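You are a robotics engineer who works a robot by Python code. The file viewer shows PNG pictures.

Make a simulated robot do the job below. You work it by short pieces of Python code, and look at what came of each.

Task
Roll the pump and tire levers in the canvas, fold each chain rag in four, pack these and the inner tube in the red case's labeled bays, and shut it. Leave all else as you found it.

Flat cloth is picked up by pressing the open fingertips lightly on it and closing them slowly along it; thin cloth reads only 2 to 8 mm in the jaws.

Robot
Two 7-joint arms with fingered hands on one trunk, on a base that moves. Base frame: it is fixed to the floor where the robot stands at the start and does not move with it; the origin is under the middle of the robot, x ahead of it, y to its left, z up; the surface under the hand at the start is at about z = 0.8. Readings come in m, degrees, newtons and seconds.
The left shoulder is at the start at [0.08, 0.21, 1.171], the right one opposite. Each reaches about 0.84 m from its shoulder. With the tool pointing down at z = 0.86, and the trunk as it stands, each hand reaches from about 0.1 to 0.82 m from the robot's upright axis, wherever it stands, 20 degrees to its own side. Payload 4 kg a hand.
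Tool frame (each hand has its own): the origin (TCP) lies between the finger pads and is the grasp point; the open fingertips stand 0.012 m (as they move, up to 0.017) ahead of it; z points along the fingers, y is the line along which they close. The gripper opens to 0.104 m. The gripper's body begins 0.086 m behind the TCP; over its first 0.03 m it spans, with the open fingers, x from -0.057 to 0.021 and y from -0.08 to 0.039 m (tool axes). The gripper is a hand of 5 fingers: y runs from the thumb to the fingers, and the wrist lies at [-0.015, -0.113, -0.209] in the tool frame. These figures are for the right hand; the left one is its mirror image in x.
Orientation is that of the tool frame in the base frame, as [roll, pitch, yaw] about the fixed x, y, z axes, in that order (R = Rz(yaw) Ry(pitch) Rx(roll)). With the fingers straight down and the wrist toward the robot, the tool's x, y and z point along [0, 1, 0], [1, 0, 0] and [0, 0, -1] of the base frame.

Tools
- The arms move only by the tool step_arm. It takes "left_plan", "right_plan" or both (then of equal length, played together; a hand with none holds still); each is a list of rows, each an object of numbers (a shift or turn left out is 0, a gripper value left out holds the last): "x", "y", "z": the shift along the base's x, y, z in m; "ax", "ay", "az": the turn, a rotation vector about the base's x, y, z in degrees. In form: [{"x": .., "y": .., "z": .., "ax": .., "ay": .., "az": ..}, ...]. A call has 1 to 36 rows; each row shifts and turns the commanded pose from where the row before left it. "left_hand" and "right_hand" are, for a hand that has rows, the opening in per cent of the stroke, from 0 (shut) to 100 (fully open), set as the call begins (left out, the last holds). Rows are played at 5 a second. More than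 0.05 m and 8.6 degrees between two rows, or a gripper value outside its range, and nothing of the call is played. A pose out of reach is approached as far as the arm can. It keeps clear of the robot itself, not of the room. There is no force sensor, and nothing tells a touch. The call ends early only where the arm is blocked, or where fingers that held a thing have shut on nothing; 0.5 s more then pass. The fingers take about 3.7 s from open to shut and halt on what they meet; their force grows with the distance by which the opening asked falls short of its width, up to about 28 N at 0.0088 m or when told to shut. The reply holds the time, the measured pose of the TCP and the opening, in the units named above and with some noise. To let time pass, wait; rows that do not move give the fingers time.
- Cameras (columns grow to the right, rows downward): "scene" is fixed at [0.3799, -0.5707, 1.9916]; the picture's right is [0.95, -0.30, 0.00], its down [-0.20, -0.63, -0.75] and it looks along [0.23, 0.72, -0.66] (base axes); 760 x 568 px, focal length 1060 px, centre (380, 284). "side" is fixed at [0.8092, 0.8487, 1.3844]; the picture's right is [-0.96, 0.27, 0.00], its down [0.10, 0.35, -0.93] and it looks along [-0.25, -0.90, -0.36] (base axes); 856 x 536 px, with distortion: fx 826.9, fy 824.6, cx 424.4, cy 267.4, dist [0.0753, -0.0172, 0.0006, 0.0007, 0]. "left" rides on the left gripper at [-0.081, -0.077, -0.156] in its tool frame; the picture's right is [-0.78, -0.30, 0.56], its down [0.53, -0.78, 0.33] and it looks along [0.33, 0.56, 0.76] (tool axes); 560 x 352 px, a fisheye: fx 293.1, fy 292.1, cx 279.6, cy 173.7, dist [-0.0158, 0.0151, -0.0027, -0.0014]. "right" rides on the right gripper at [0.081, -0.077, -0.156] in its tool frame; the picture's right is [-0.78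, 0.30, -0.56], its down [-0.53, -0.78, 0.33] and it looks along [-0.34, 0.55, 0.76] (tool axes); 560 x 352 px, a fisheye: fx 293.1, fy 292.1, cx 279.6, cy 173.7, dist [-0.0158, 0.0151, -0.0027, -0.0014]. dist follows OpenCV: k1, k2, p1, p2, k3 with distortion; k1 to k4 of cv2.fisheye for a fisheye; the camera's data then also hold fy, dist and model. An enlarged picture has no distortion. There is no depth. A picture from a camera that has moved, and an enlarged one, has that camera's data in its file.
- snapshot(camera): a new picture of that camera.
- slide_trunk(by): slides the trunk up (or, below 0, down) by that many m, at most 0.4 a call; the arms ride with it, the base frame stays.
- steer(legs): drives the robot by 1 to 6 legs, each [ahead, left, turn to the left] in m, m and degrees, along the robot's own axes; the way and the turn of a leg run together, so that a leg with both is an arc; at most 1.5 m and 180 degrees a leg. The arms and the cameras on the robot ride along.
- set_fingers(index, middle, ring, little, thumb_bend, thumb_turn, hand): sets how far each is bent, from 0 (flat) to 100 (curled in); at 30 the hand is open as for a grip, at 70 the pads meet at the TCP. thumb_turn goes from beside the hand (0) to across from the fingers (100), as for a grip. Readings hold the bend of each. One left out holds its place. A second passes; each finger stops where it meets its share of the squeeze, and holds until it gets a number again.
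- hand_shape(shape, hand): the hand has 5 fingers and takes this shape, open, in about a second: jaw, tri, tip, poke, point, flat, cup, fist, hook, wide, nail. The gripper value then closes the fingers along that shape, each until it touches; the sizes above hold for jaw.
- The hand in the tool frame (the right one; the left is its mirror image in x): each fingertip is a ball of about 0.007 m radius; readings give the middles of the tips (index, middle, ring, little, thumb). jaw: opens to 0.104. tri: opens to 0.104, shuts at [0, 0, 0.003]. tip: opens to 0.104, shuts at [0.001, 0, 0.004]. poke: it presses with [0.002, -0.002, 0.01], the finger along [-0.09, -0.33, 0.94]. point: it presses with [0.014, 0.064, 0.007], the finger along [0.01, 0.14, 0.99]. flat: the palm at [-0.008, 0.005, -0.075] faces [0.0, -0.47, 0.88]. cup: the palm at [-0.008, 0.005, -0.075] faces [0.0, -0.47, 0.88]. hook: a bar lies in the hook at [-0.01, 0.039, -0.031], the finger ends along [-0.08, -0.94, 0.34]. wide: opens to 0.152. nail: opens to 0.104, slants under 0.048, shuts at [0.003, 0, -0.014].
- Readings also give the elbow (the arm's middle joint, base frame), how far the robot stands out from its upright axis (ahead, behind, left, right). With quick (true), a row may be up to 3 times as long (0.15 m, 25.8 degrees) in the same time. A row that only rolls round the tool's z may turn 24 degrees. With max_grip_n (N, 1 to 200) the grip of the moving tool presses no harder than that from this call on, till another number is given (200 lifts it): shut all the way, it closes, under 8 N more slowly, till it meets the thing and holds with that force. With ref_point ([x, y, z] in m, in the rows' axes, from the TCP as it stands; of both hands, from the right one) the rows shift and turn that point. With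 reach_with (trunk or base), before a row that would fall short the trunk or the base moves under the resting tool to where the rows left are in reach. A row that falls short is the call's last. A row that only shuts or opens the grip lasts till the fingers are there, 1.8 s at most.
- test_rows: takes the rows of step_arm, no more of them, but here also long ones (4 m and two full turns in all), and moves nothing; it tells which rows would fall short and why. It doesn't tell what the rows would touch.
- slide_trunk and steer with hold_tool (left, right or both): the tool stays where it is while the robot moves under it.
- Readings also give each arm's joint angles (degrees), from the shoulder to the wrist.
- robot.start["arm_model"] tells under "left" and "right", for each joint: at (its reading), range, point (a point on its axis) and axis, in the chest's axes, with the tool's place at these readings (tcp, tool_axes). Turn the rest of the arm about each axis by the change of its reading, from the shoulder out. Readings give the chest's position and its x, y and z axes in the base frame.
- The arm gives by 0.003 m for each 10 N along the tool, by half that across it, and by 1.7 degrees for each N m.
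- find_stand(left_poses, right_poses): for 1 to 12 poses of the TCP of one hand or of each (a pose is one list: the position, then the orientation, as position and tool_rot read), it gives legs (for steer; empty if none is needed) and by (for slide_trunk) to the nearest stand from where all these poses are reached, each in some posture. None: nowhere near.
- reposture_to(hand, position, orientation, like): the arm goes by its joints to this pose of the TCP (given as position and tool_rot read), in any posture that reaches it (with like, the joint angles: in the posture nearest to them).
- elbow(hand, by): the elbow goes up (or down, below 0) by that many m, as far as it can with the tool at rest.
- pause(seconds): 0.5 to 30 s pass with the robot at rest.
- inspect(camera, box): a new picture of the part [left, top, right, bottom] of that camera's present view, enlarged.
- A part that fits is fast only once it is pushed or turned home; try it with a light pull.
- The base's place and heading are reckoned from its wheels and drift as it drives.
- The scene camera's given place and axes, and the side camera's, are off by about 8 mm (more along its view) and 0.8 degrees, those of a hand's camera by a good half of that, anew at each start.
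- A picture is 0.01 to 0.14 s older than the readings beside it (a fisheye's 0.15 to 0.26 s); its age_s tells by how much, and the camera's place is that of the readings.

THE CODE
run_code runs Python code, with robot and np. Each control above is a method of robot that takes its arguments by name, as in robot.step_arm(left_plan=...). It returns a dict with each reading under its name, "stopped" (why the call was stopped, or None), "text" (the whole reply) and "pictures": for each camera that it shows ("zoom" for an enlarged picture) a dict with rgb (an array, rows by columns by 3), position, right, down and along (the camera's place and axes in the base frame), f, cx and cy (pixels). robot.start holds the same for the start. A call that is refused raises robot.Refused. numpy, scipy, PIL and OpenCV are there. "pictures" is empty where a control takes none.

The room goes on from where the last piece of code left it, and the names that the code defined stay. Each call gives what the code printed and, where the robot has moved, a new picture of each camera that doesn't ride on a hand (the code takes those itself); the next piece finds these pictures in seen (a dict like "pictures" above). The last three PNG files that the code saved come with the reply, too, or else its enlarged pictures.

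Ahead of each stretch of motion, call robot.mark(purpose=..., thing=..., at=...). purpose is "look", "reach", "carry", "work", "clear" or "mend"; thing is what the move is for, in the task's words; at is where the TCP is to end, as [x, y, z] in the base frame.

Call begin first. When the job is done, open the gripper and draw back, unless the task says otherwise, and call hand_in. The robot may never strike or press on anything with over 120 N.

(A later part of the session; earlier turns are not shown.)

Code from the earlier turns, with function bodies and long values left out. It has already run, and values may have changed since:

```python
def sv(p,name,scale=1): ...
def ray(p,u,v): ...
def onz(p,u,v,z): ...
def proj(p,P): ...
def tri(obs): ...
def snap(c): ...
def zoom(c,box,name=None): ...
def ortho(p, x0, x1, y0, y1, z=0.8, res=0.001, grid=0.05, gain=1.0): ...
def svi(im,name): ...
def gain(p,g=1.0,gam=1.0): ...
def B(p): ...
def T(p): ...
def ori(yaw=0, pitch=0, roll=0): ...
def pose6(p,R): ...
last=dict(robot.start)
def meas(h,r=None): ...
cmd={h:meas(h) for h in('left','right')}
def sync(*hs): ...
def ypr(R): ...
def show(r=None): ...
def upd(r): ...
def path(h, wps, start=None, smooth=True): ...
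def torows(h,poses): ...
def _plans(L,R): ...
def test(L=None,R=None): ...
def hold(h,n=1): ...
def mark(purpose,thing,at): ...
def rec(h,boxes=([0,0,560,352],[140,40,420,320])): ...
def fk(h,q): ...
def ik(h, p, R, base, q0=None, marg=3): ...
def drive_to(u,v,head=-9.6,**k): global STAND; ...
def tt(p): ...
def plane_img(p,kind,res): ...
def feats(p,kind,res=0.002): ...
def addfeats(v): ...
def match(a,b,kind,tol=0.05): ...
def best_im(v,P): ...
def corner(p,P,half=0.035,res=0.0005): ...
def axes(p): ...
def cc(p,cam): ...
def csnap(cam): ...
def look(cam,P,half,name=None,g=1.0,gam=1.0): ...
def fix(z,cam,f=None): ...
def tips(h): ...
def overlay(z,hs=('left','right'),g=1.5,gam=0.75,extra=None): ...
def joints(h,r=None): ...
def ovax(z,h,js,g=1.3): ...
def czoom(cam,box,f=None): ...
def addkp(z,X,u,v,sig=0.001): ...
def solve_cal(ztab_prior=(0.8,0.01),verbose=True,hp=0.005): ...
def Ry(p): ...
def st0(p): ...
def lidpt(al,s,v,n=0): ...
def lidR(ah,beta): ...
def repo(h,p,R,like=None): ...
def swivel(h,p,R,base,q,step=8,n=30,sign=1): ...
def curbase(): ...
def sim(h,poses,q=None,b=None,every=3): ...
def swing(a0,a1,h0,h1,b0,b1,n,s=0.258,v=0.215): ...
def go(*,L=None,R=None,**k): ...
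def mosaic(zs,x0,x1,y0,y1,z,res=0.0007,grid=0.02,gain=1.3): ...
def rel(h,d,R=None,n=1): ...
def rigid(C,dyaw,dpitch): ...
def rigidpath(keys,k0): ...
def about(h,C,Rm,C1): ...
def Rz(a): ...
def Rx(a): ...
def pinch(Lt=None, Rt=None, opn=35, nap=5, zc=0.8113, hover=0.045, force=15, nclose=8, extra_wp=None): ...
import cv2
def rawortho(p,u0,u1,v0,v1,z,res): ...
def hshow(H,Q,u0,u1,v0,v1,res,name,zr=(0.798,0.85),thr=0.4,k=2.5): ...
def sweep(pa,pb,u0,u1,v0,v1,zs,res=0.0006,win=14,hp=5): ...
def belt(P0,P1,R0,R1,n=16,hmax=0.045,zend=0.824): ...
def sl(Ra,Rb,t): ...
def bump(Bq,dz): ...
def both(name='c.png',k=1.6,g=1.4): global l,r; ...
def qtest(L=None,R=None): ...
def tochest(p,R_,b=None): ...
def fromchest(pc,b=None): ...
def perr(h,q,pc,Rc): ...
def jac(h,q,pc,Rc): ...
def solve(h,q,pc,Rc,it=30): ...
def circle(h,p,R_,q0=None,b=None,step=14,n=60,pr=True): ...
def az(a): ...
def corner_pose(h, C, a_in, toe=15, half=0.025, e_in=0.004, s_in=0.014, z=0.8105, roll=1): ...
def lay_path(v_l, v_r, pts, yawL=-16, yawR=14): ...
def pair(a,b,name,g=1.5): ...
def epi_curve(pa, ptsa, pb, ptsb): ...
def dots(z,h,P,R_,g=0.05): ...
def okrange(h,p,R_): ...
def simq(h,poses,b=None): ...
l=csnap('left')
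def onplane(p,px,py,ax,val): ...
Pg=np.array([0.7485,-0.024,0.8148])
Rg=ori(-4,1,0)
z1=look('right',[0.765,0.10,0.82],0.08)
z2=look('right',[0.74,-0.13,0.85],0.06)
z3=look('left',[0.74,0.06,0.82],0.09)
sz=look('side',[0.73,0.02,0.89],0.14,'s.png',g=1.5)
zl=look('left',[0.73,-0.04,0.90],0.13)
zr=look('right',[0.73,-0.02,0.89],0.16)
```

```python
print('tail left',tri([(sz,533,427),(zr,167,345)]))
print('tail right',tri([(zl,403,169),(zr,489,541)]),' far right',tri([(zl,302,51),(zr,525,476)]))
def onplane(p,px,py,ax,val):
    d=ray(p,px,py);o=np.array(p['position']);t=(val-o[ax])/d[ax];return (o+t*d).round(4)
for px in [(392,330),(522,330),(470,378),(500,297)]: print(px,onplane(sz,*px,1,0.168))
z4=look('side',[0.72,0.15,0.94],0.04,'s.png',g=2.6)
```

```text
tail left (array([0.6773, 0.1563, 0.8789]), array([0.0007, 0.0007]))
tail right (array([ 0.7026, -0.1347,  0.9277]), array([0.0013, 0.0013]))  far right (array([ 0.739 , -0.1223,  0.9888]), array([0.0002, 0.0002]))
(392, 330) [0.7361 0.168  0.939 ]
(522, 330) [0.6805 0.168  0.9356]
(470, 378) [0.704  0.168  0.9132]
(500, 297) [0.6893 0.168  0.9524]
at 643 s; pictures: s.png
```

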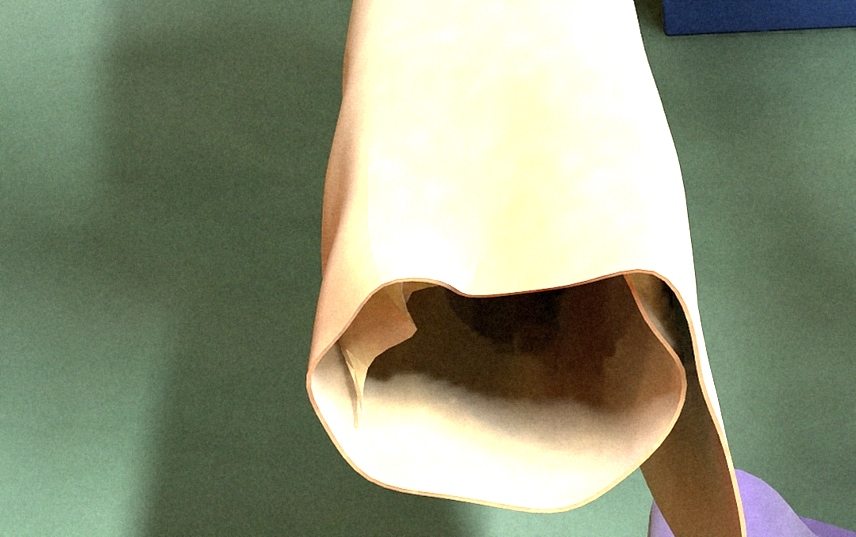

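```python
Rb=ori(-4,14,8)
Lp=path('left',[([0.727,0.03,0.988],ori(-3,4,6),4),([0.728,0.22,0.99],ori(-4,9,8),7),([0.738,0.375,0.975],Rb,7),([0.742,0.375,0.935],Rb,3)])
qtest(L=Lp); sim('left',Lp,every=7)
try:
    go(L=Lp)
except Exception as e: print(e)
print(last['left_fingertips'])
Sc=csnap('scene'); zc=czoom('scene',[370,330,600,568],Sc); svi(gain(zc,1.7,0.9),'a.png')
both('c.png',1.6,1.5)
```

```text
every row is in reach
   6 [0.727 0.098 0.989] [  14.  111. -112.   83.   68.  -60.   75.] elb [0.47 0.35 1.29] wr [0.59 0.1  1.19]
   13 [0.731 0.305 0.987] [  48.  114. -114.   96.   60.  -38.   66.] elb [0.37 0.48 1.3 ] wr [0.58 0.3  1.17]
   20 [0.742 0.375 0.935] [  56.  103. -117.   91.   46.  -29.   65.] elb [0.35 0.52 1.25] wr [0.58 0.38 1.11]
t 651.7 stopped None base [0.1346, 0.0462, -10.2] chest z 1.1723
  left [0.7418 0.375  0.936 ] [-4.1 13.7  8. ] err [-0.2 -0.   1. ] gap 0.0071 jaw q [61.2, 89.4, -101.4, 91.8, 47.0, -40.7, 46.8] elb [0.34 0.55 1.17]
  right [ 0.6434 -0.2306  0.9995] [11.3 10.1 -0.3] err [-0.4 -0.6  0.2] gap 0.0456 jaw q [72.7, 69.7, -70.7, 107.4, 62.1, -67.9, 15.7] elb [ 0.26 -0.42  1.06]
[[-0.0041, 0.0048, 0.0032], [0.0113, -0.0007, 0.0049], [0.0282, 0.0017, 0.0013], [0.0432, 0.0024, -0.0117], [-0.001, -0.0301, 0.0032]]
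at 652 s; pictures: scene, side, a.png, c.png
```

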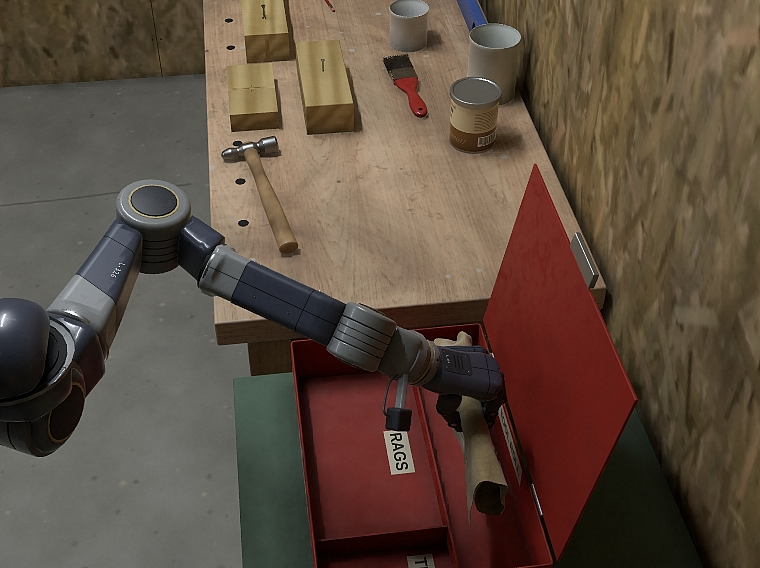

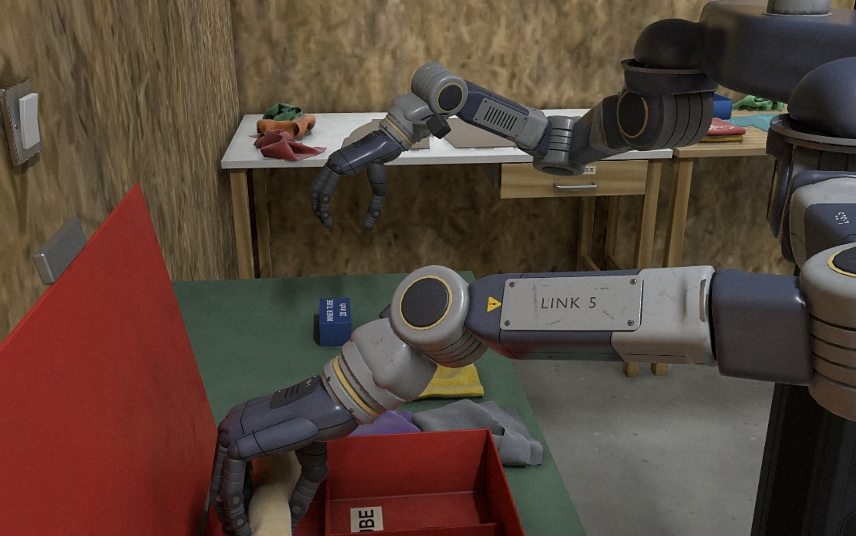

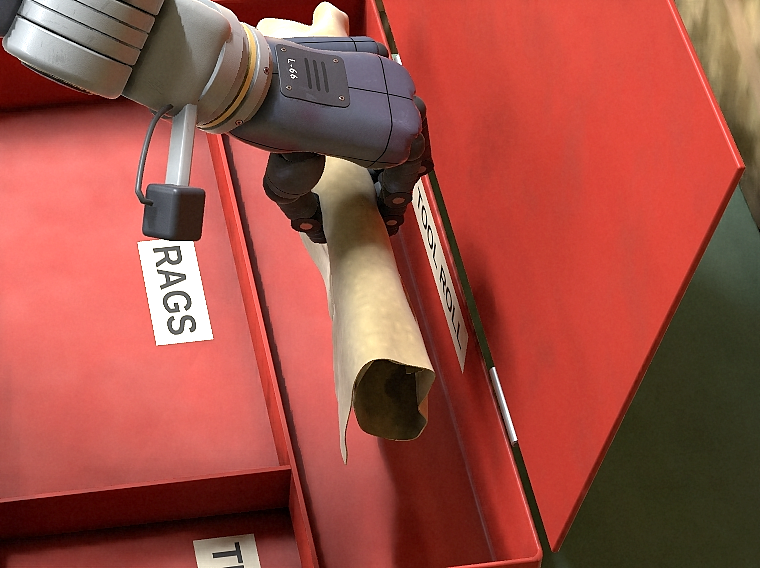

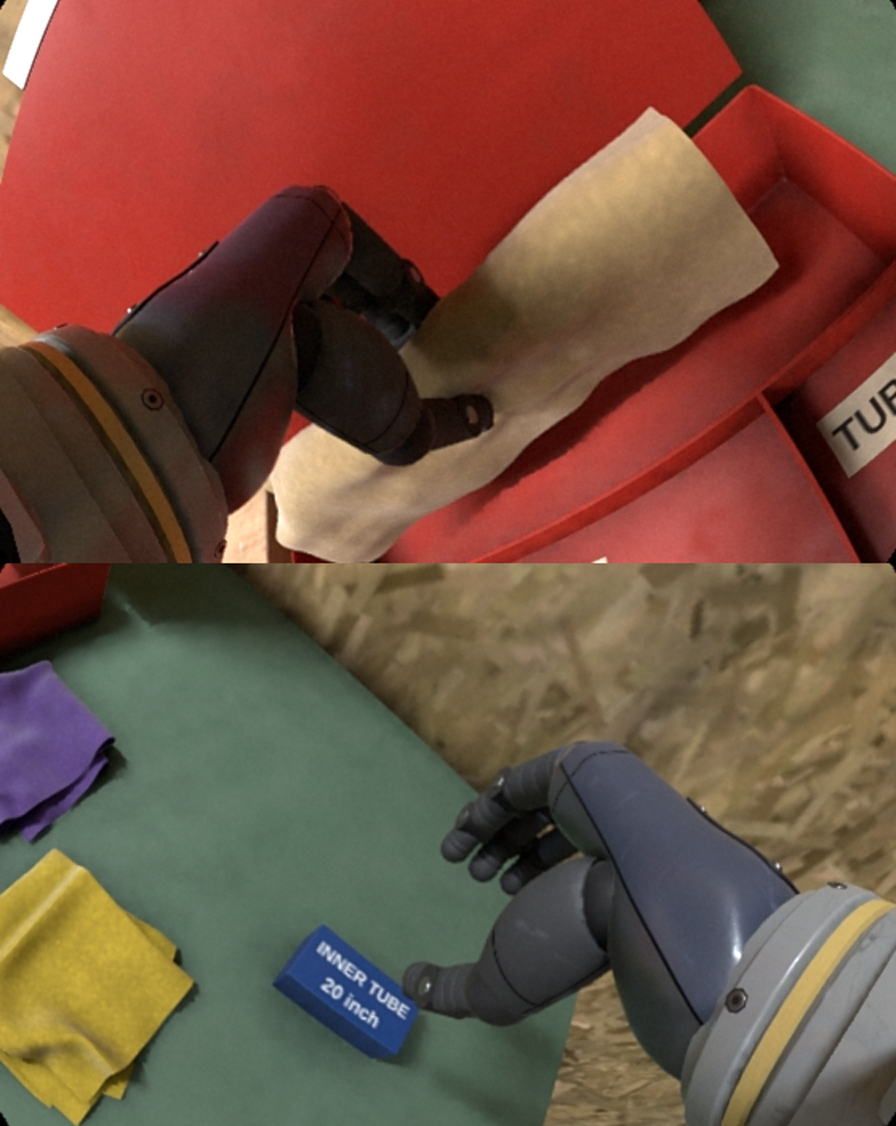

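```python
Sd=csnap('side'); zd=czoom('side',[170,400,360,536],Sd); svi(gain(zd,2.0,0.9),'a.png')
print('knuckle side',onplane(Sd,209,503,1,0.385),'scene',onplane(zc,433,165,1,0.385),tri([(Sd,209,503),(zc,433,165)]))
print('rim corner (hand frame)',onz(l,752/1.6,86/1.6,0.882),'junction',onz(l,760/1.6,393/1.6,0.839))
print('tail right',tri([(l,779/1.6,267/1.6),(zc,345,464)]),'far right',tri([(l,651/1.6,107/1.6),(zc,432,370)]))
print('left end top',onplane(zc,325,3,1,0.53),onplane(zc,262,22,1,0.53))
```

```text
knuckle side [0.7736 0.385  0.9564] scene [0.7723 0.385  0.9682] (array([0.7734, 0.3909, 0.9611]), array([0.001, 0.001]))
rim corner (hand frame) [0.7889 0.1798 0.882 ] junction [0.6813 0.2832 0.839 ]
tail right (array([0.6976, 0.249 , 0.896 ]), array([0.001, 0.001])) far right (array([0.7389, 0.252 , 0.9614]), array([0.0026, 0.0026]))
left end top [0.7429 0.53   0.9556] [0.7053 0.53   0.9451]
at 656 s; pictures: a.png
```

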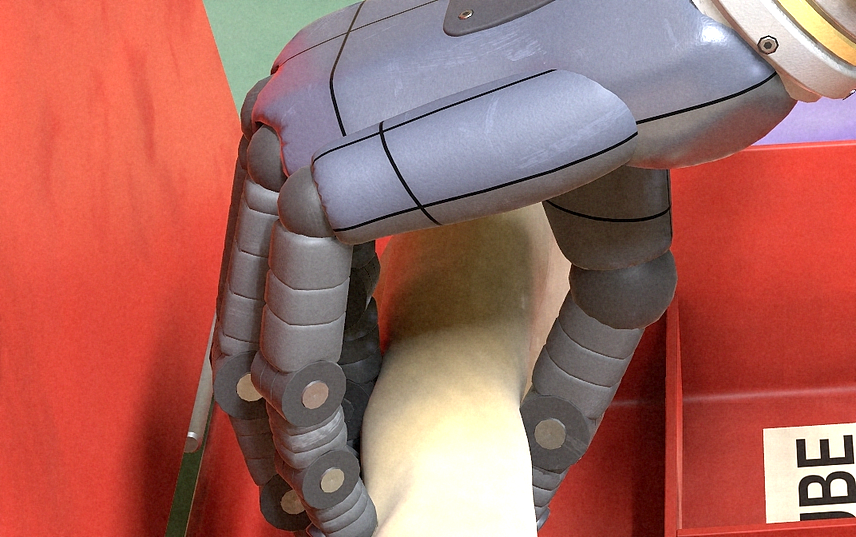

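```python
Lp=path('left',[([0.752,0.372,0.895],ori(-4,16,8),3),([0.753,0.372,0.855],ori(-4,17,8),3),([0.747,0.372,0.838],ori(-4,12,7),2),([0.7415,0.372,0.8245],ori(-4,8,6),3)],smooth=False)
try:
    go(L=Lp)
except Exception as e: print(e)
print(last['left_fingertips'])
Sc=csnap('scene'); zc=czoom('scene',[380,350,580,568],Sc); svi(gain(zc,1.8,0.9),'a.png')
l=csnap('left'); svi(cv2.resize(gain(l,1.7,1.0),None,fx=1.6,fy=1.6,interpolation=cv2.INTER_CUBIC),'c.png')
```

```text
t 660.2 stopped None base [0.1346, 0.0461, -10.2] chest z 1.1717
  left [0.7407 0.3719 0.8271] [-4.2  8.3  6.1] err [-0.8 -0.1  2.6] gap 0.0071 jaw q [56.4, 78.8, -108.9, 81.3, 41.7, -35.2, 47.9] elb [0.36 0.53 1.12]
  right [ 0.6431 -0.2308  0.9995] [11.3 10.1 -0.3] err [-0.7 -0.7  0.2] gap 0.0456 jaw q [72.7, 69.8, -70.7, 107.4, 62.2, -68.0, 15.7] elb [ 0.26 -0.42  1.06]
[[-0.0041, 0.0048, 0.0032], [0.0113, -0.0007, 0.0049], [0.0283, 0.0012, 0.0011], [0.0432, 0.0024, -0.0117], [-0.001, -0.0301, 0.0032]]
at 661 s; pictures: scene, side, a.png, c.png
```

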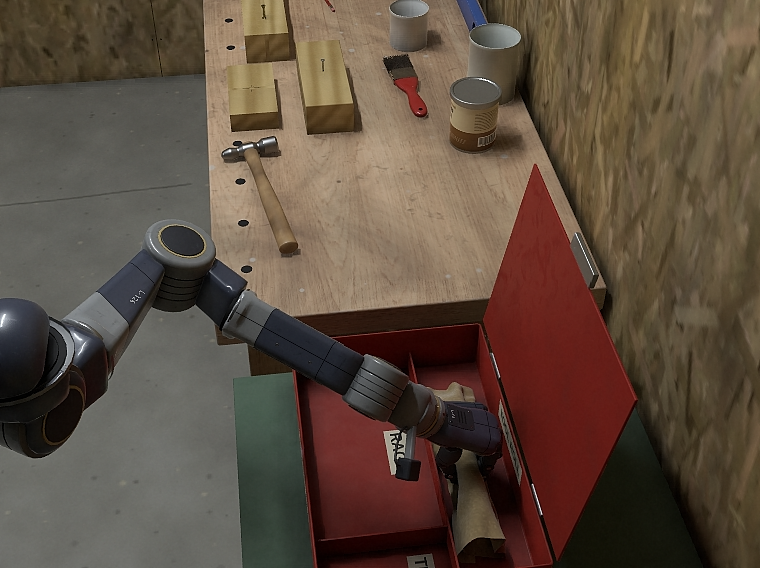

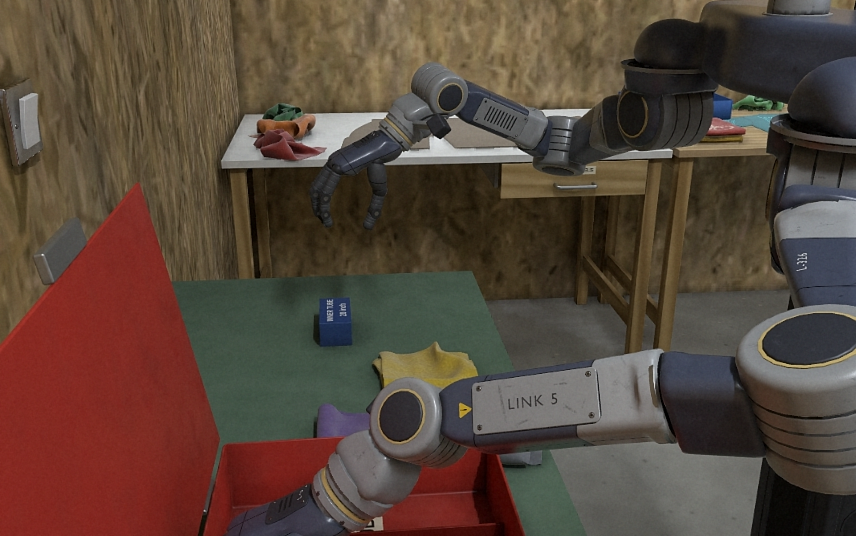

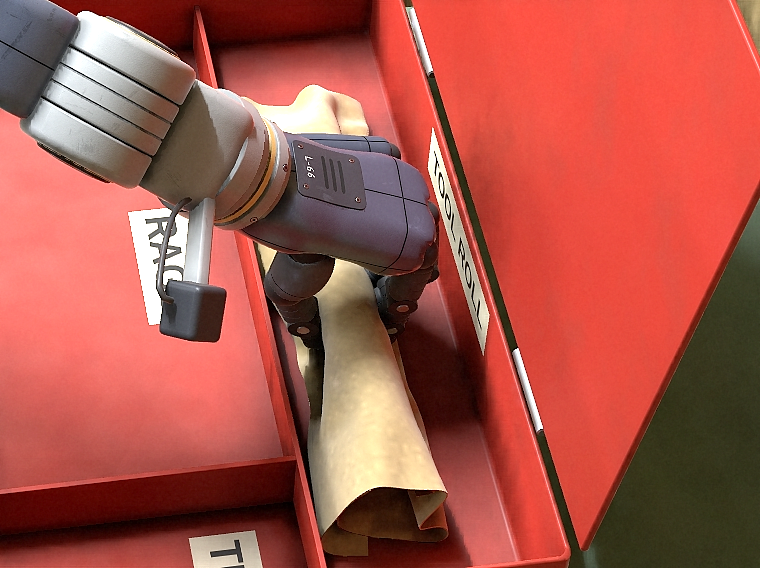

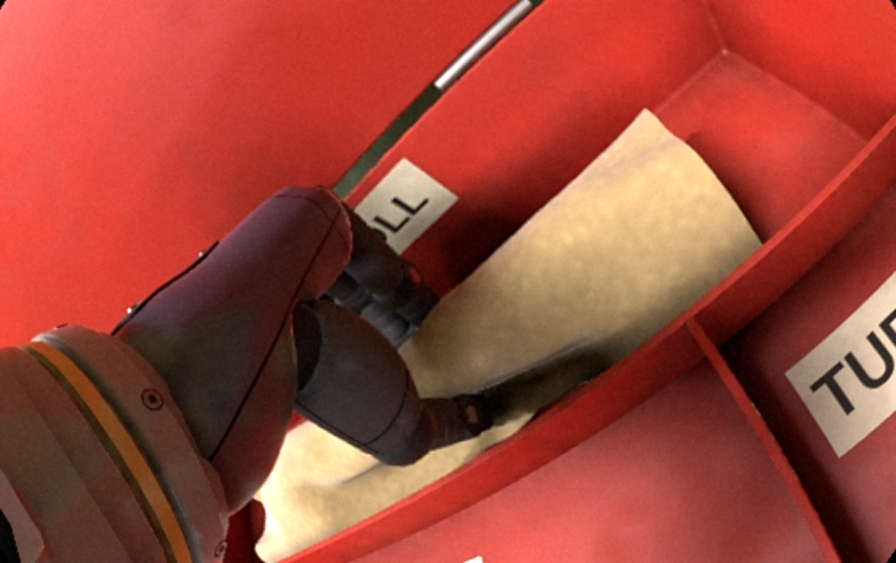

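```python
Rb=cmd['left'][1]
mark('clear','canvas tool roll',[0.72,0.37,0.95])
go(L=path('left',[([0.7395,0.372,0.827],Rb,3),(None,None,4)],smooth=False),lh=41)
print(last['left_fingertips'])
go(L=path('left',[([0.736,0.372,0.845],ori(-4,9,5),3),([0.728,0.372,0.885],ori(-4,9,2),3),([0.715,0.36,0.95],ori(-10,6,0),3)]),lh=52)
Sc=csnap('scene'); zc=czoom('scene',[380,350,580,568],Sc); svi(gain(zc,1.8,0.9),'a.png')
l=csnap('left'); svi(cv2.resize(gain(l,1.7,1.0),None,fx=1.6,fy=1.6,interpolation=cv2.INTER_CUBIC),'c.png')
```

```text
t 662.8 stopped None base [0.1345, 0.0462, -10.2] chest z 1.1717
  left [0.7349 0.372  0.826 ] [-3.9  8.   6. ] err [-4.6 -0.  -1. ] gap 0.0412 jaw q [57.1, 78.4, -108.9, 82.2, 41.0, -35.8, 48.5] elb [0.36 0.53 1.12]
  right [ 0.6425 -0.2306  0.9999] [11.3 10.2 -0.3] err [-1.3 -0.5  0.6] gap 0.0456 jaw q [72.6, 69.8, -70.7, 107.2, 62.2, -68.0, 15.7] elb [ 0.26 -0.42  1.06]
[[-0.0063, 0.0272, 0.005], [0.011, 0.0269, 0.0038], [0.0283, 0.0292, -0.0006], [0.0432, 0.031, -0.0122], [0.0001, -0.0278, 0.004]]
t 665.5 stopped None base [0.1346, 0.0462, -10.2] chest z 1.1717
  left [0.7141 0.3596 0.9516] [-10.    5.8   0.1] err [-0.9 -0.4  1.6] gap 0.053 jaw q [62.8, 97.0, -101.6, 90.5, 78.0, -38.3, 27.7] elb [0.33 0.55 1.21]
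  right [ 0.6431 -0.2308  0.9995] [11.3 10.1 -0.3] err [-0.7 -0.7  0.2] gap 0.0456 jaw q [72.7, 69.8, -70.7, 107.4, 62.2, -68.0, 15.7] elb [ 0.26 -0.42  1.06]
at 666 s; pictures: scene, side, a.png, c.png
```

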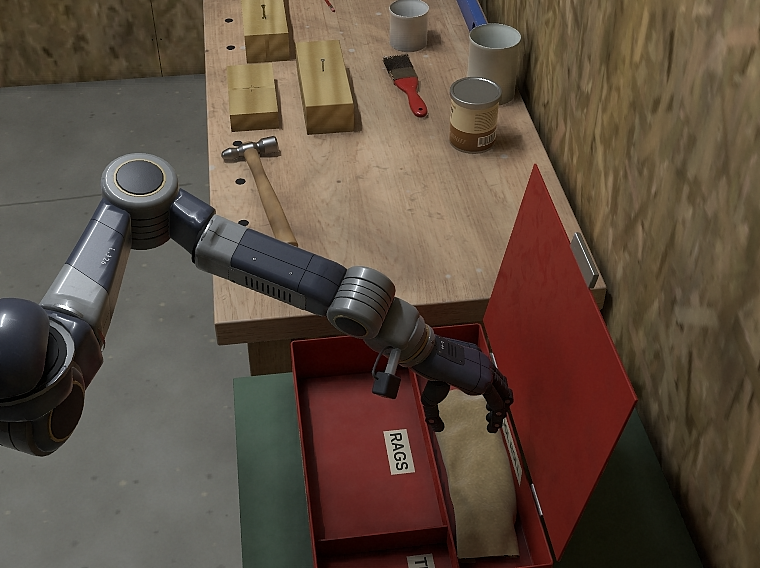

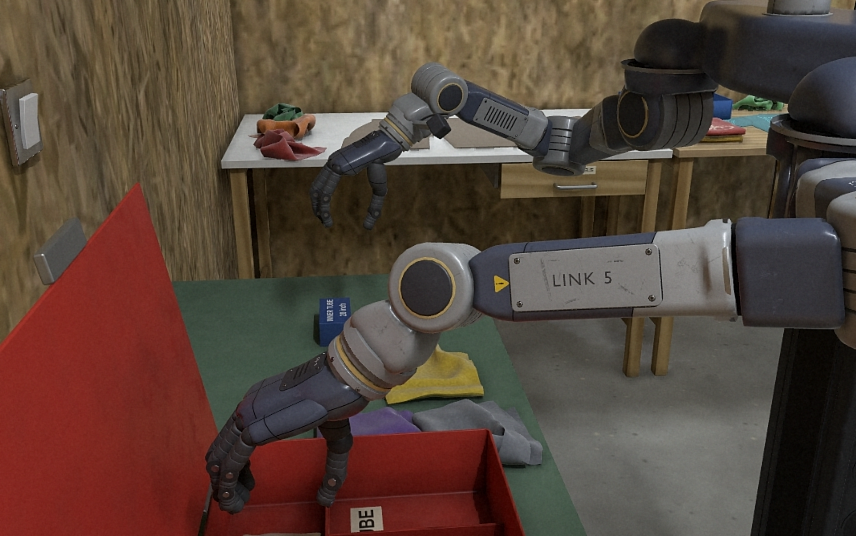

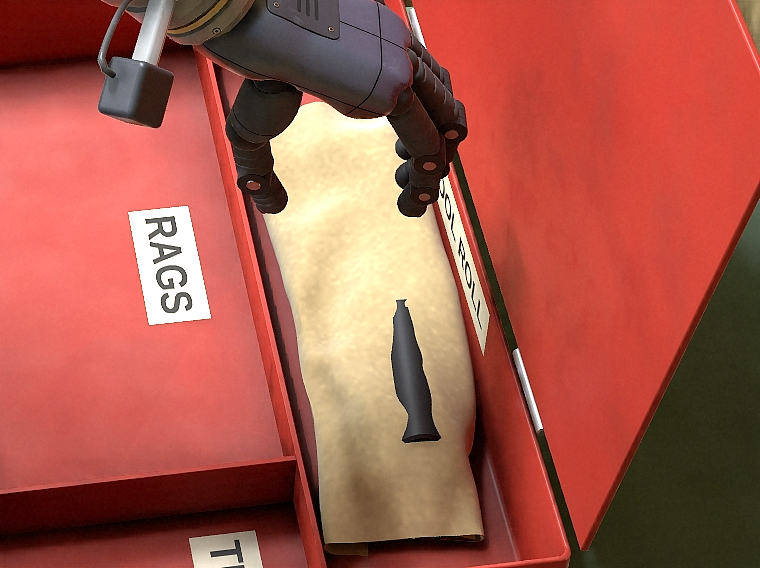

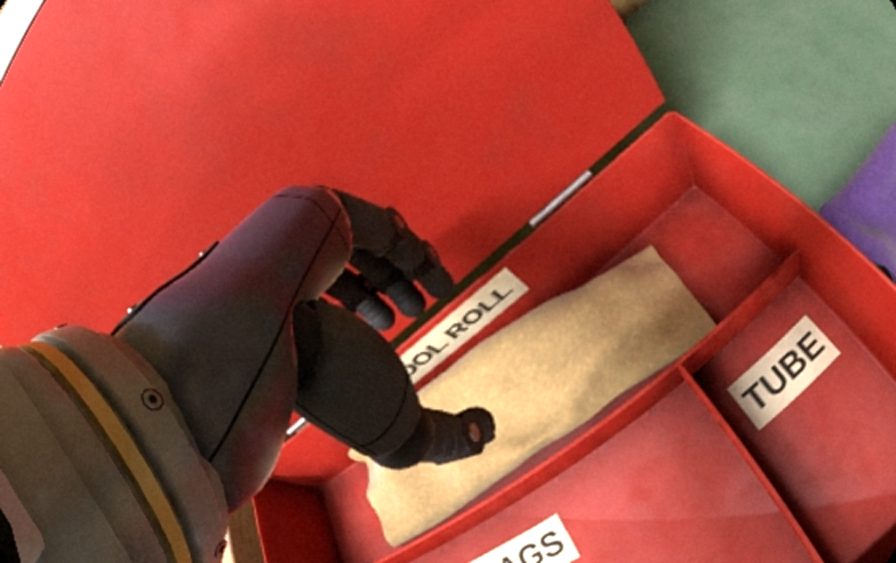

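```python
Sc=csnap('scene'); zc=czoom('scene',[380,350,580,568],Sc); svi(gain(zc,1.8,0.9),'a.png')
zl=look('left',[0.74,0.33,0.82],0.11,'b.png',g=1.8)
svi(cv2.resize(gain(Sc,1.8,0.9)[350:568,380:580],None,fx=3,fy=3,interpolation=cv2.INTER_CUBIC),'c.png')
```

```text
at 666 s; pictures: a.png, b.png, c.png
```

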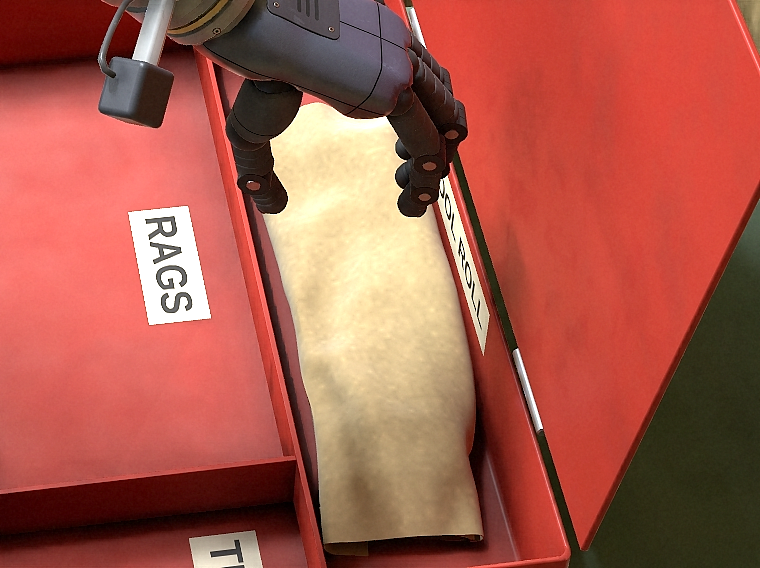

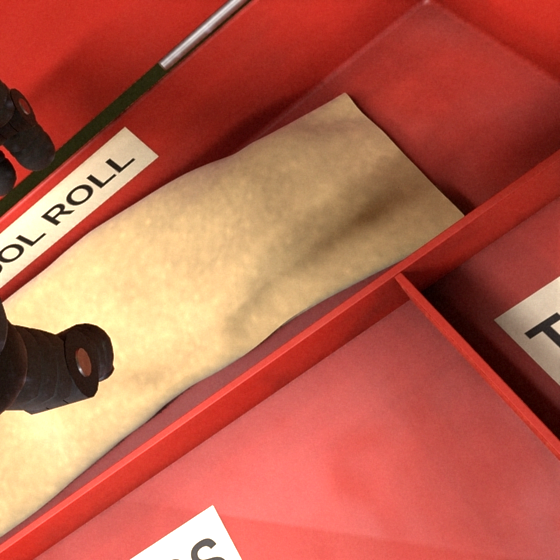

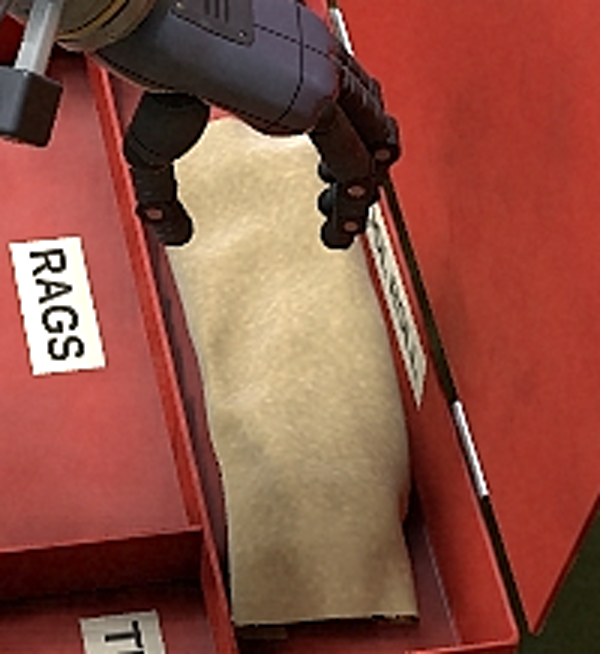

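```python
zc=czoom('scene',[445,520,530,568],Sc); svi(gain(zc,2.4,0.8),'a.png')
zd=czoom('side',[200,480,340,536]); svi(gain(zd,2.0,0.9),'b.png')
```

```text
at 666 s; pictures: a.png, b.png
```

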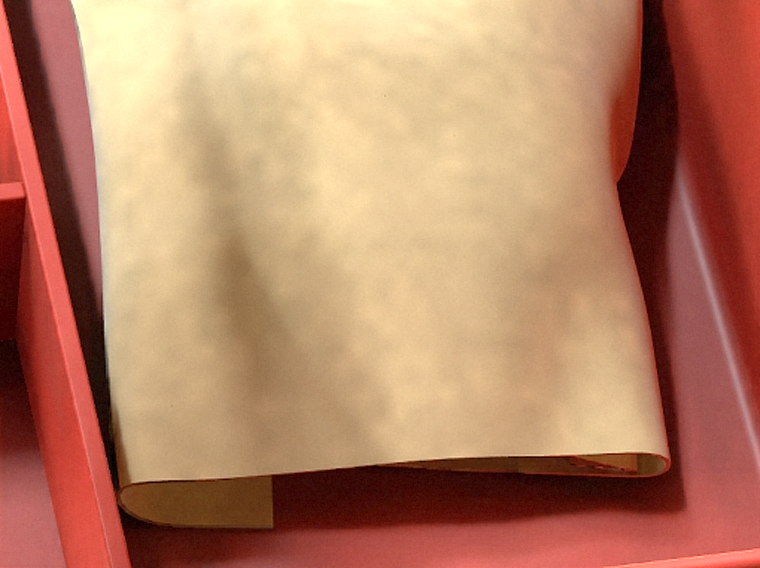

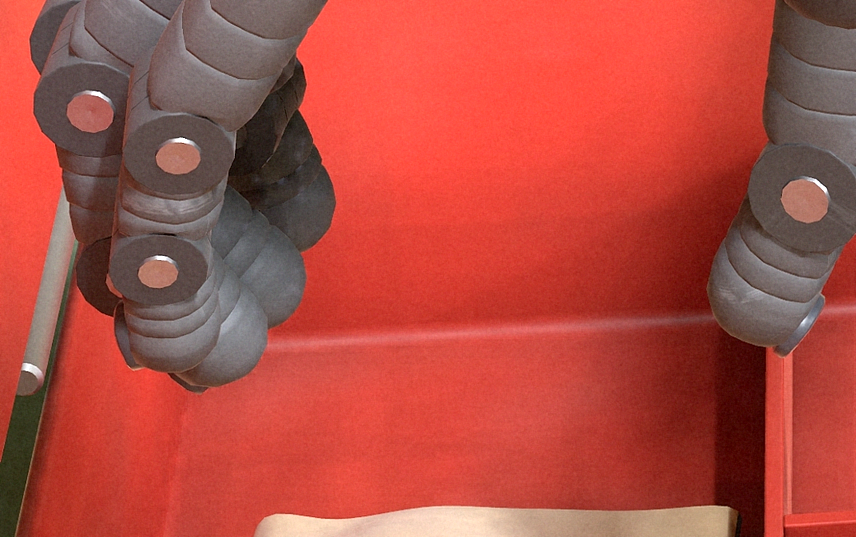

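```python
Rc=ori(-91,1,0)
Lp=path('left',[([0.61,0.24,0.965],ori(-50,4,0),6),([0.505,0.112,0.905],Rc,7)])
qtest(L=Lp); print(simq('left',Lp).round(0))
mark('reach','grey chain rag, folded edge',[0.497,0.125,0.815])
go(L=Lp,lh=44)
zl=look('left',[0.52,0.09,0.815],0.11,'b.png',g=1.9)
svi(ortho(zl,0.40,0.72,-0.02,0.22,z=0.815,res=0.0005,gain=1.8),'o.png')
zr=look('right',[0.55,0.10,0.815],0.12,'a.png',g=1.9)
```

```text
every row is in reach
[ 46.  84. -99. 107. 104. -51. -37.]
t 669.2 stopped None base [0.1346, 0.0461, -10.2] chest z 1.1718
  left [0.5037 0.1112 0.906 ] [-90.9   0.7   0. ] err [-1.3 -0.8  1. ] gap 0.0462 jaw q [46.2, 84.5, -98.8, 108.2, 103.1, -50.8, -35.9] elb [0.4  0.5  1.15]
  right [ 0.643  -0.231   0.9995] [11.4 10.1 -0.2] err [-0.8 -0.9  0.2] gap 0.0456 jaw q [72.7, 69.8, -70.7, 107.4, 62.2, -68.0, 15.7] elb [ 0.26 -0.42  1.06]
at 669 s; pictures: scene, side, b.png, o.png, a.png
```

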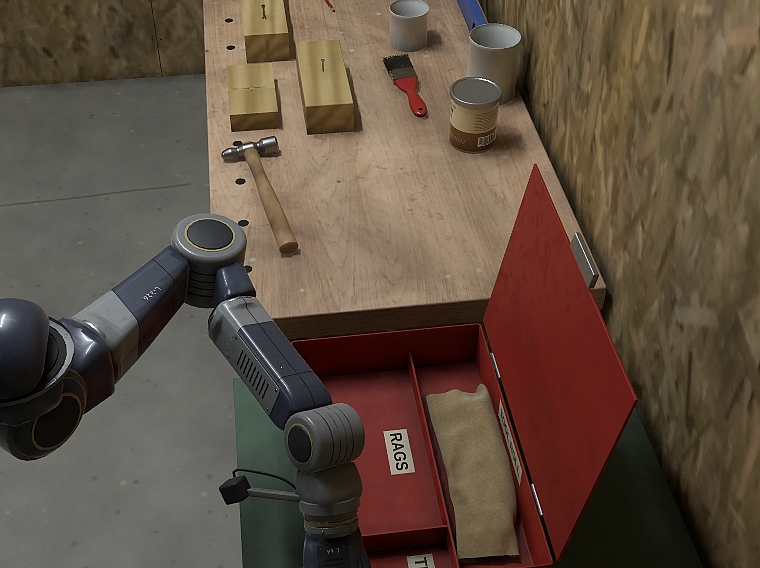

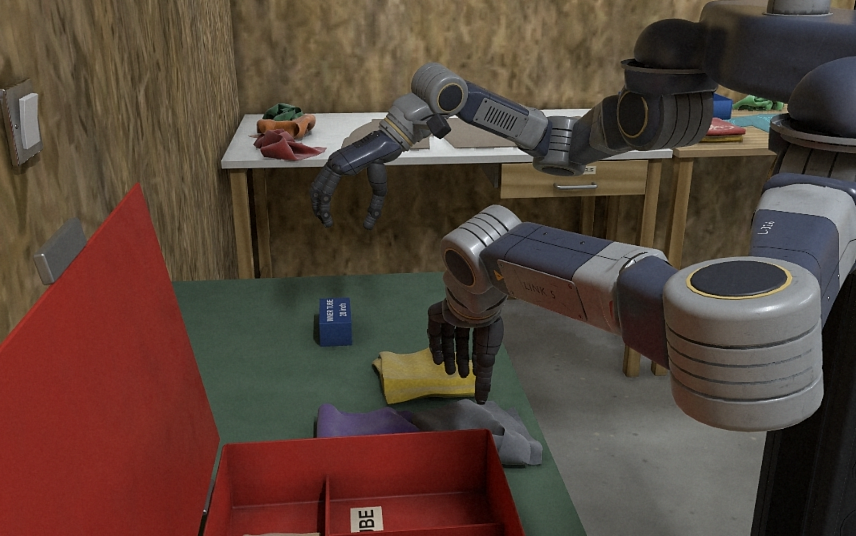

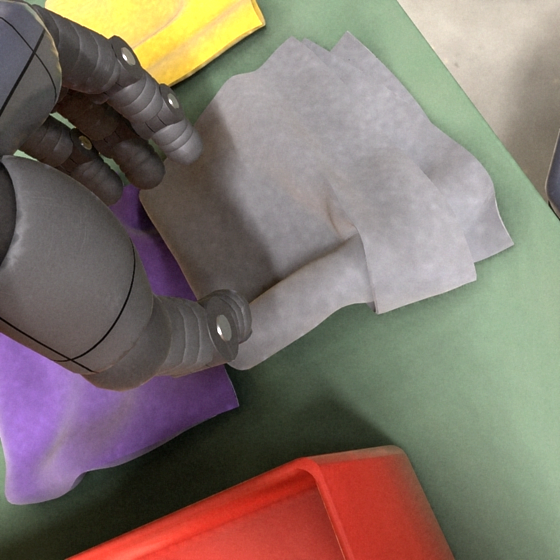

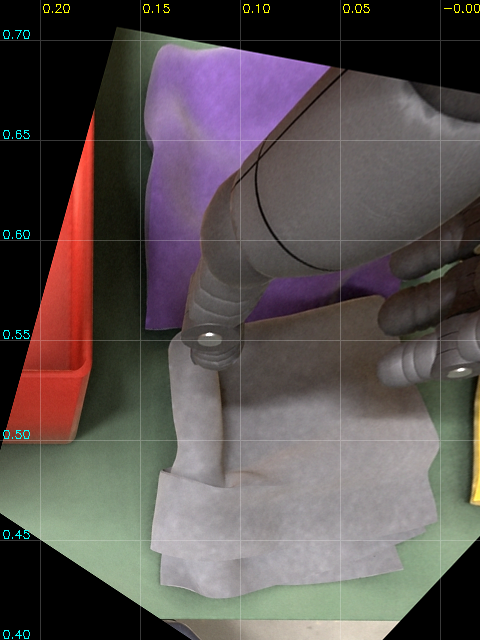

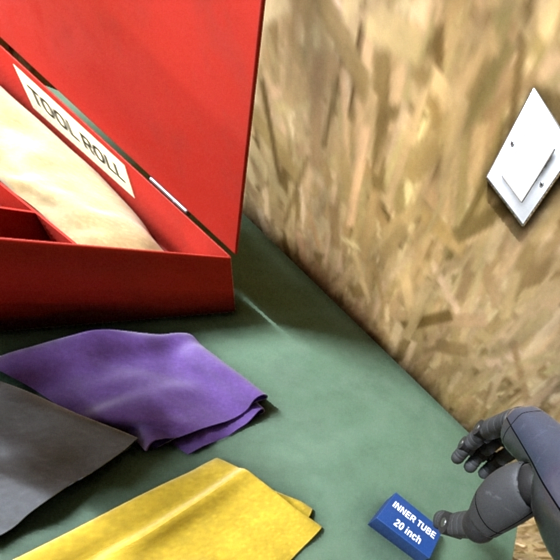

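```python
Pk=np.array([0.501,0.119,0.8155]); Rk=ori(-91,4,0)
go(L=path('left',[(Pk+[0,0,0.03],Rk,3),(Pk,Rk,3)]))
go(L=hold('left',10),lh=0,max_grip_n=15)
print(last['left_fingertips'])
zl=look('left',[0.50,0.10,0.815],0.08,'b.png',g=1.9)
```

```text
t 670.9 stopped None base [0.1346, 0.0461, -10.2] chest z 1.1724
  left [0.5004 0.1175 0.8168] [-91.2   3.7  -0.1] err [-0.6 -1.5  1.3] gap 0.0462 jaw q [49.7, 71.5, -109.3, 102.1, 97.0, -44.1, -47.8] elb [0.38 0.51 1.08]
  right [ 0.6432 -0.2312  0.9994] [11.4 10.1 -0.2] err [-0.6 -1.1  0.1] gap 0.0456 jaw q [72.7, 69.7, -70.8, 107.4, 62.1, -67.9, 15.7] elb [ 0.26 -0.42  1.06]
t 675.2 stopped None base [0.1346, 0.0461, -10.2] chest z 1.1724
  left [0.5004 0.1172 0.8189] [-91.2   3.8   0. ] err [-0.6 -1.8  3.4] gap 0.0 jaw q [49.8, 71.6, -109.1, 102.3, 97.2, -44.2, -47.8] elb [0.38 0.51 1.08]
  right [ 0.643  -0.2314  0.9994] [11.4 10.1 -0.2] err [-0.8 -1.3  0.1] gap 0.0456 jaw q [72.7, 69.7, -70.8, 107.3, 62.1, -67.9, 15.7] elb [ 0.26 -0.42  1.06]
[[-0.0038, 0.0061, 0.0053], [0.0111, 0.0057, 0.004], [0.0282, -0.0003, 0.001], [0.0423, 0.0009, -0.0115], [0.0018, -0.0095, 0.0029]]
at 675 s; pictures: scene, side, b.png
```

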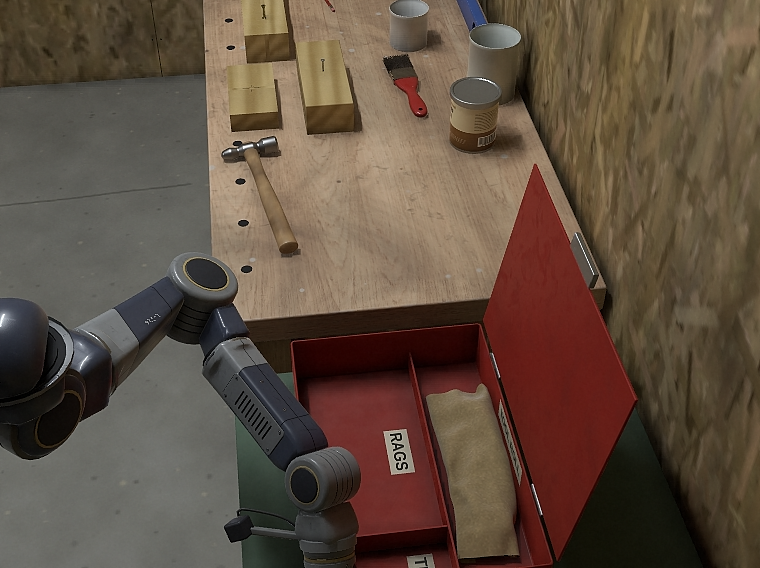

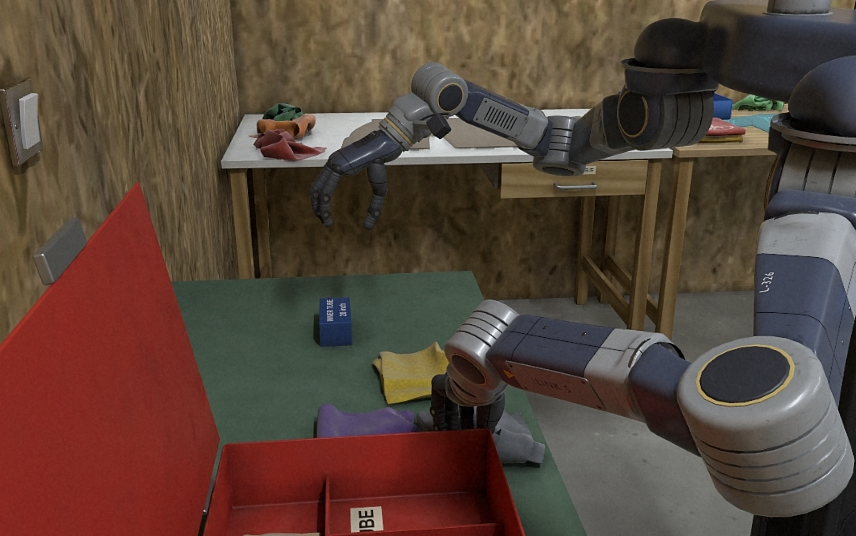

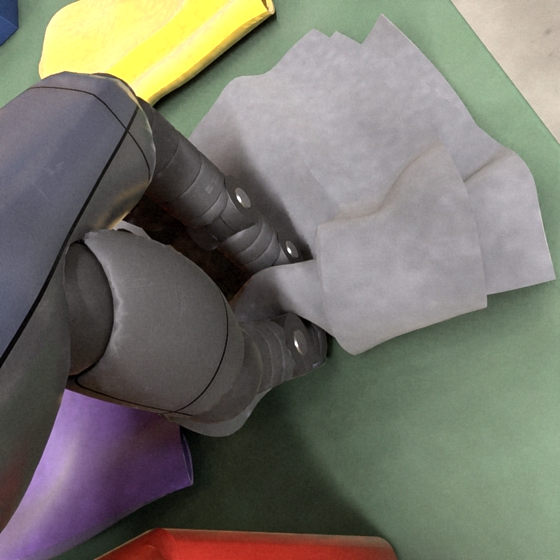

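```python
Rc=ori(-91,1,0)
Lp=path('left',[([0.501,0.105,0.86],Rk,3),([0.505,0.075,0.95],Rc,4),([0.53,0.12,1.035],Rc,4)])
mark('carry','grey chain rag',[0.597,0.545,0.83])
go(L=Lp)
sz=look('side',[0.53,0.12,0.96],0.11,'s.png',g=1.7)
l=csnap('left'); r=csnap('right'); Sc=csnap('scene')
for z in (0.86,0.88,0.90,0.92): print(z,onz(Sc,215,322,z),onz(Sc,480,298,z))
print(proj(r,np.array([onz(Sc,215,322,z) for z in (0.86,0.92)])))
zr=look('right',[0.45,0.66,0.9],0.2,'a.png',g=1.5)
```

```text
t 677.9 stopped None base [0.1346, 0.0462, -10.2] chest z 1.1724
  left [0.5299 0.1198 1.0362] [-91.2   1.    0.3] err [-0.1 -0.2  1.2] gap 0.0 jaw q [45.3, 95.4, -79.0, 102.2, 118.4, -67.4, -35.1] elb [0.41 0.5  1.2 ]
  right [ 0.643  -0.231   0.9995] [11.3 10.1 -0.3] err [-0.8 -0.9  0.2] gap 0.0456 jaw q [72.8, 69.9, -70.9, 107.4, 62.2, -67.8, 15.8] elb [ 0.26 -0.42  1.06]
0.86 [0.3923 0.6993 0.86  ] [0.8121 0.6942 0.86  ]
0.88 [0.3936 0.6782 0.88  ] [0.8061 0.6732 0.88  ]
0.9 [0.3949 0.6572 0.9   ] [0.8001 0.6522 0.9   ]
0.92 [0.3961 0.6361 0.92  ] [0.794  0.6312 0.92  ]
[[-134.7031  -11.2635]
 [-132.0342  -23.7208]]
at 679 s; pictures: scene, side, s.png, a.png
```

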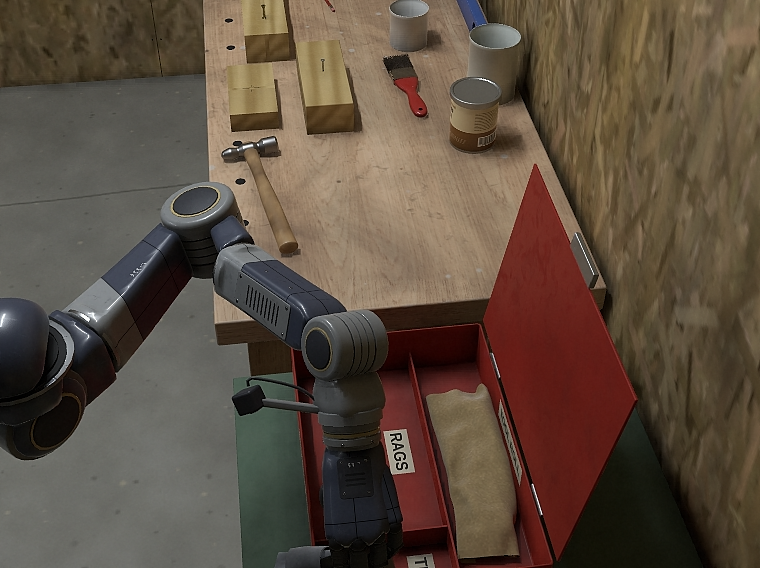

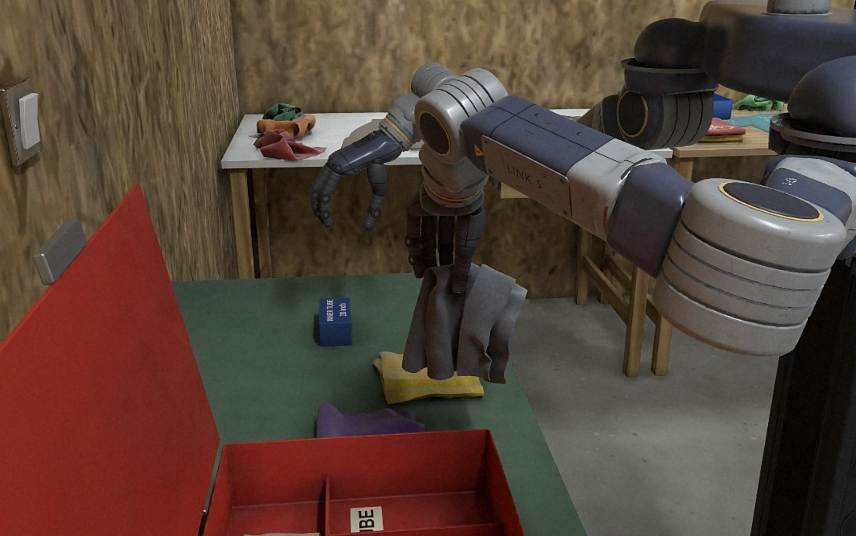

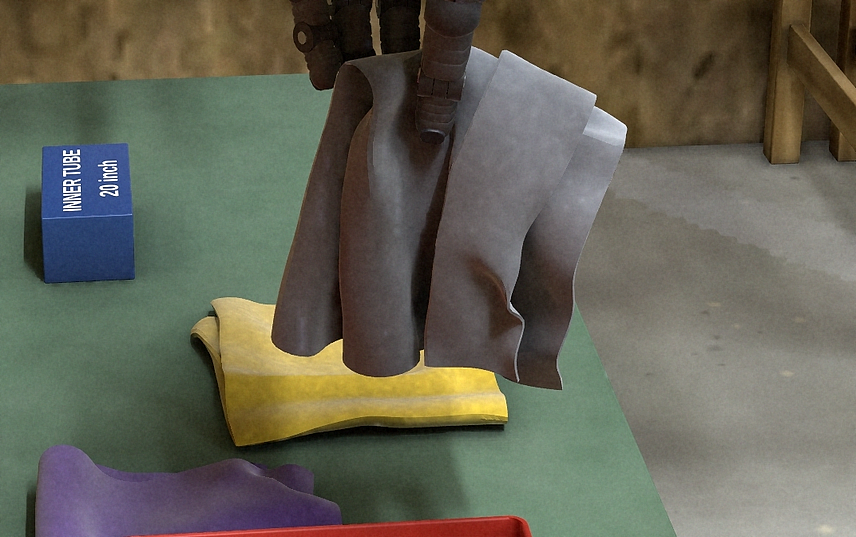

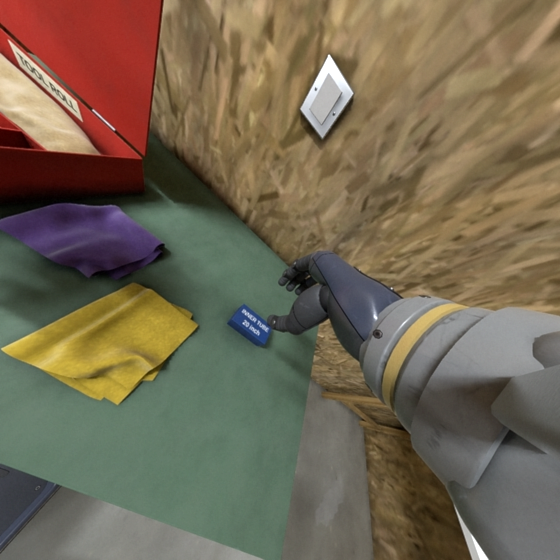

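```python
v0=0.413; uu=0.595
Lp=path('left',[([0.58,0.27,1.03],Rc,5),([uu,v0-0.035,0.975],Rc,5),([uu,v0-0.026,0.943],Rc,2)])
Lp+=path('left',[([uu,v0+0.012,0.919],Rc,3),([uu,v0+0.107,0.848],Rc,6),([uu,v0+0.133,0.828],Rc,3)],start=Lp[-1],smooth=False)
qtest(L=Lp); sim('left',Lp,every=8)
```

```text
every row is in reach
   7 [0.592 0.347 1.003] [ 63.  87. -79.  77. 122. -91. -74.] elb [0.32 0.55 1.15] wr [0.6  0.46 1.21]
   15 [0.595 0.441 0.907] [ 66.  79. -85.  61. 116. -93. -95.] elb [0.31 0.55 1.11] wr [0.61 0.56 1.11]
   23 [0.595 0.546 0.828] [  57.   75.  -87.   25.  113.  -99. -123.] elb [0.35 0.53 1.09] wr [0.61 0.66 1.04]
at 679 s; pictures: scene, side
```

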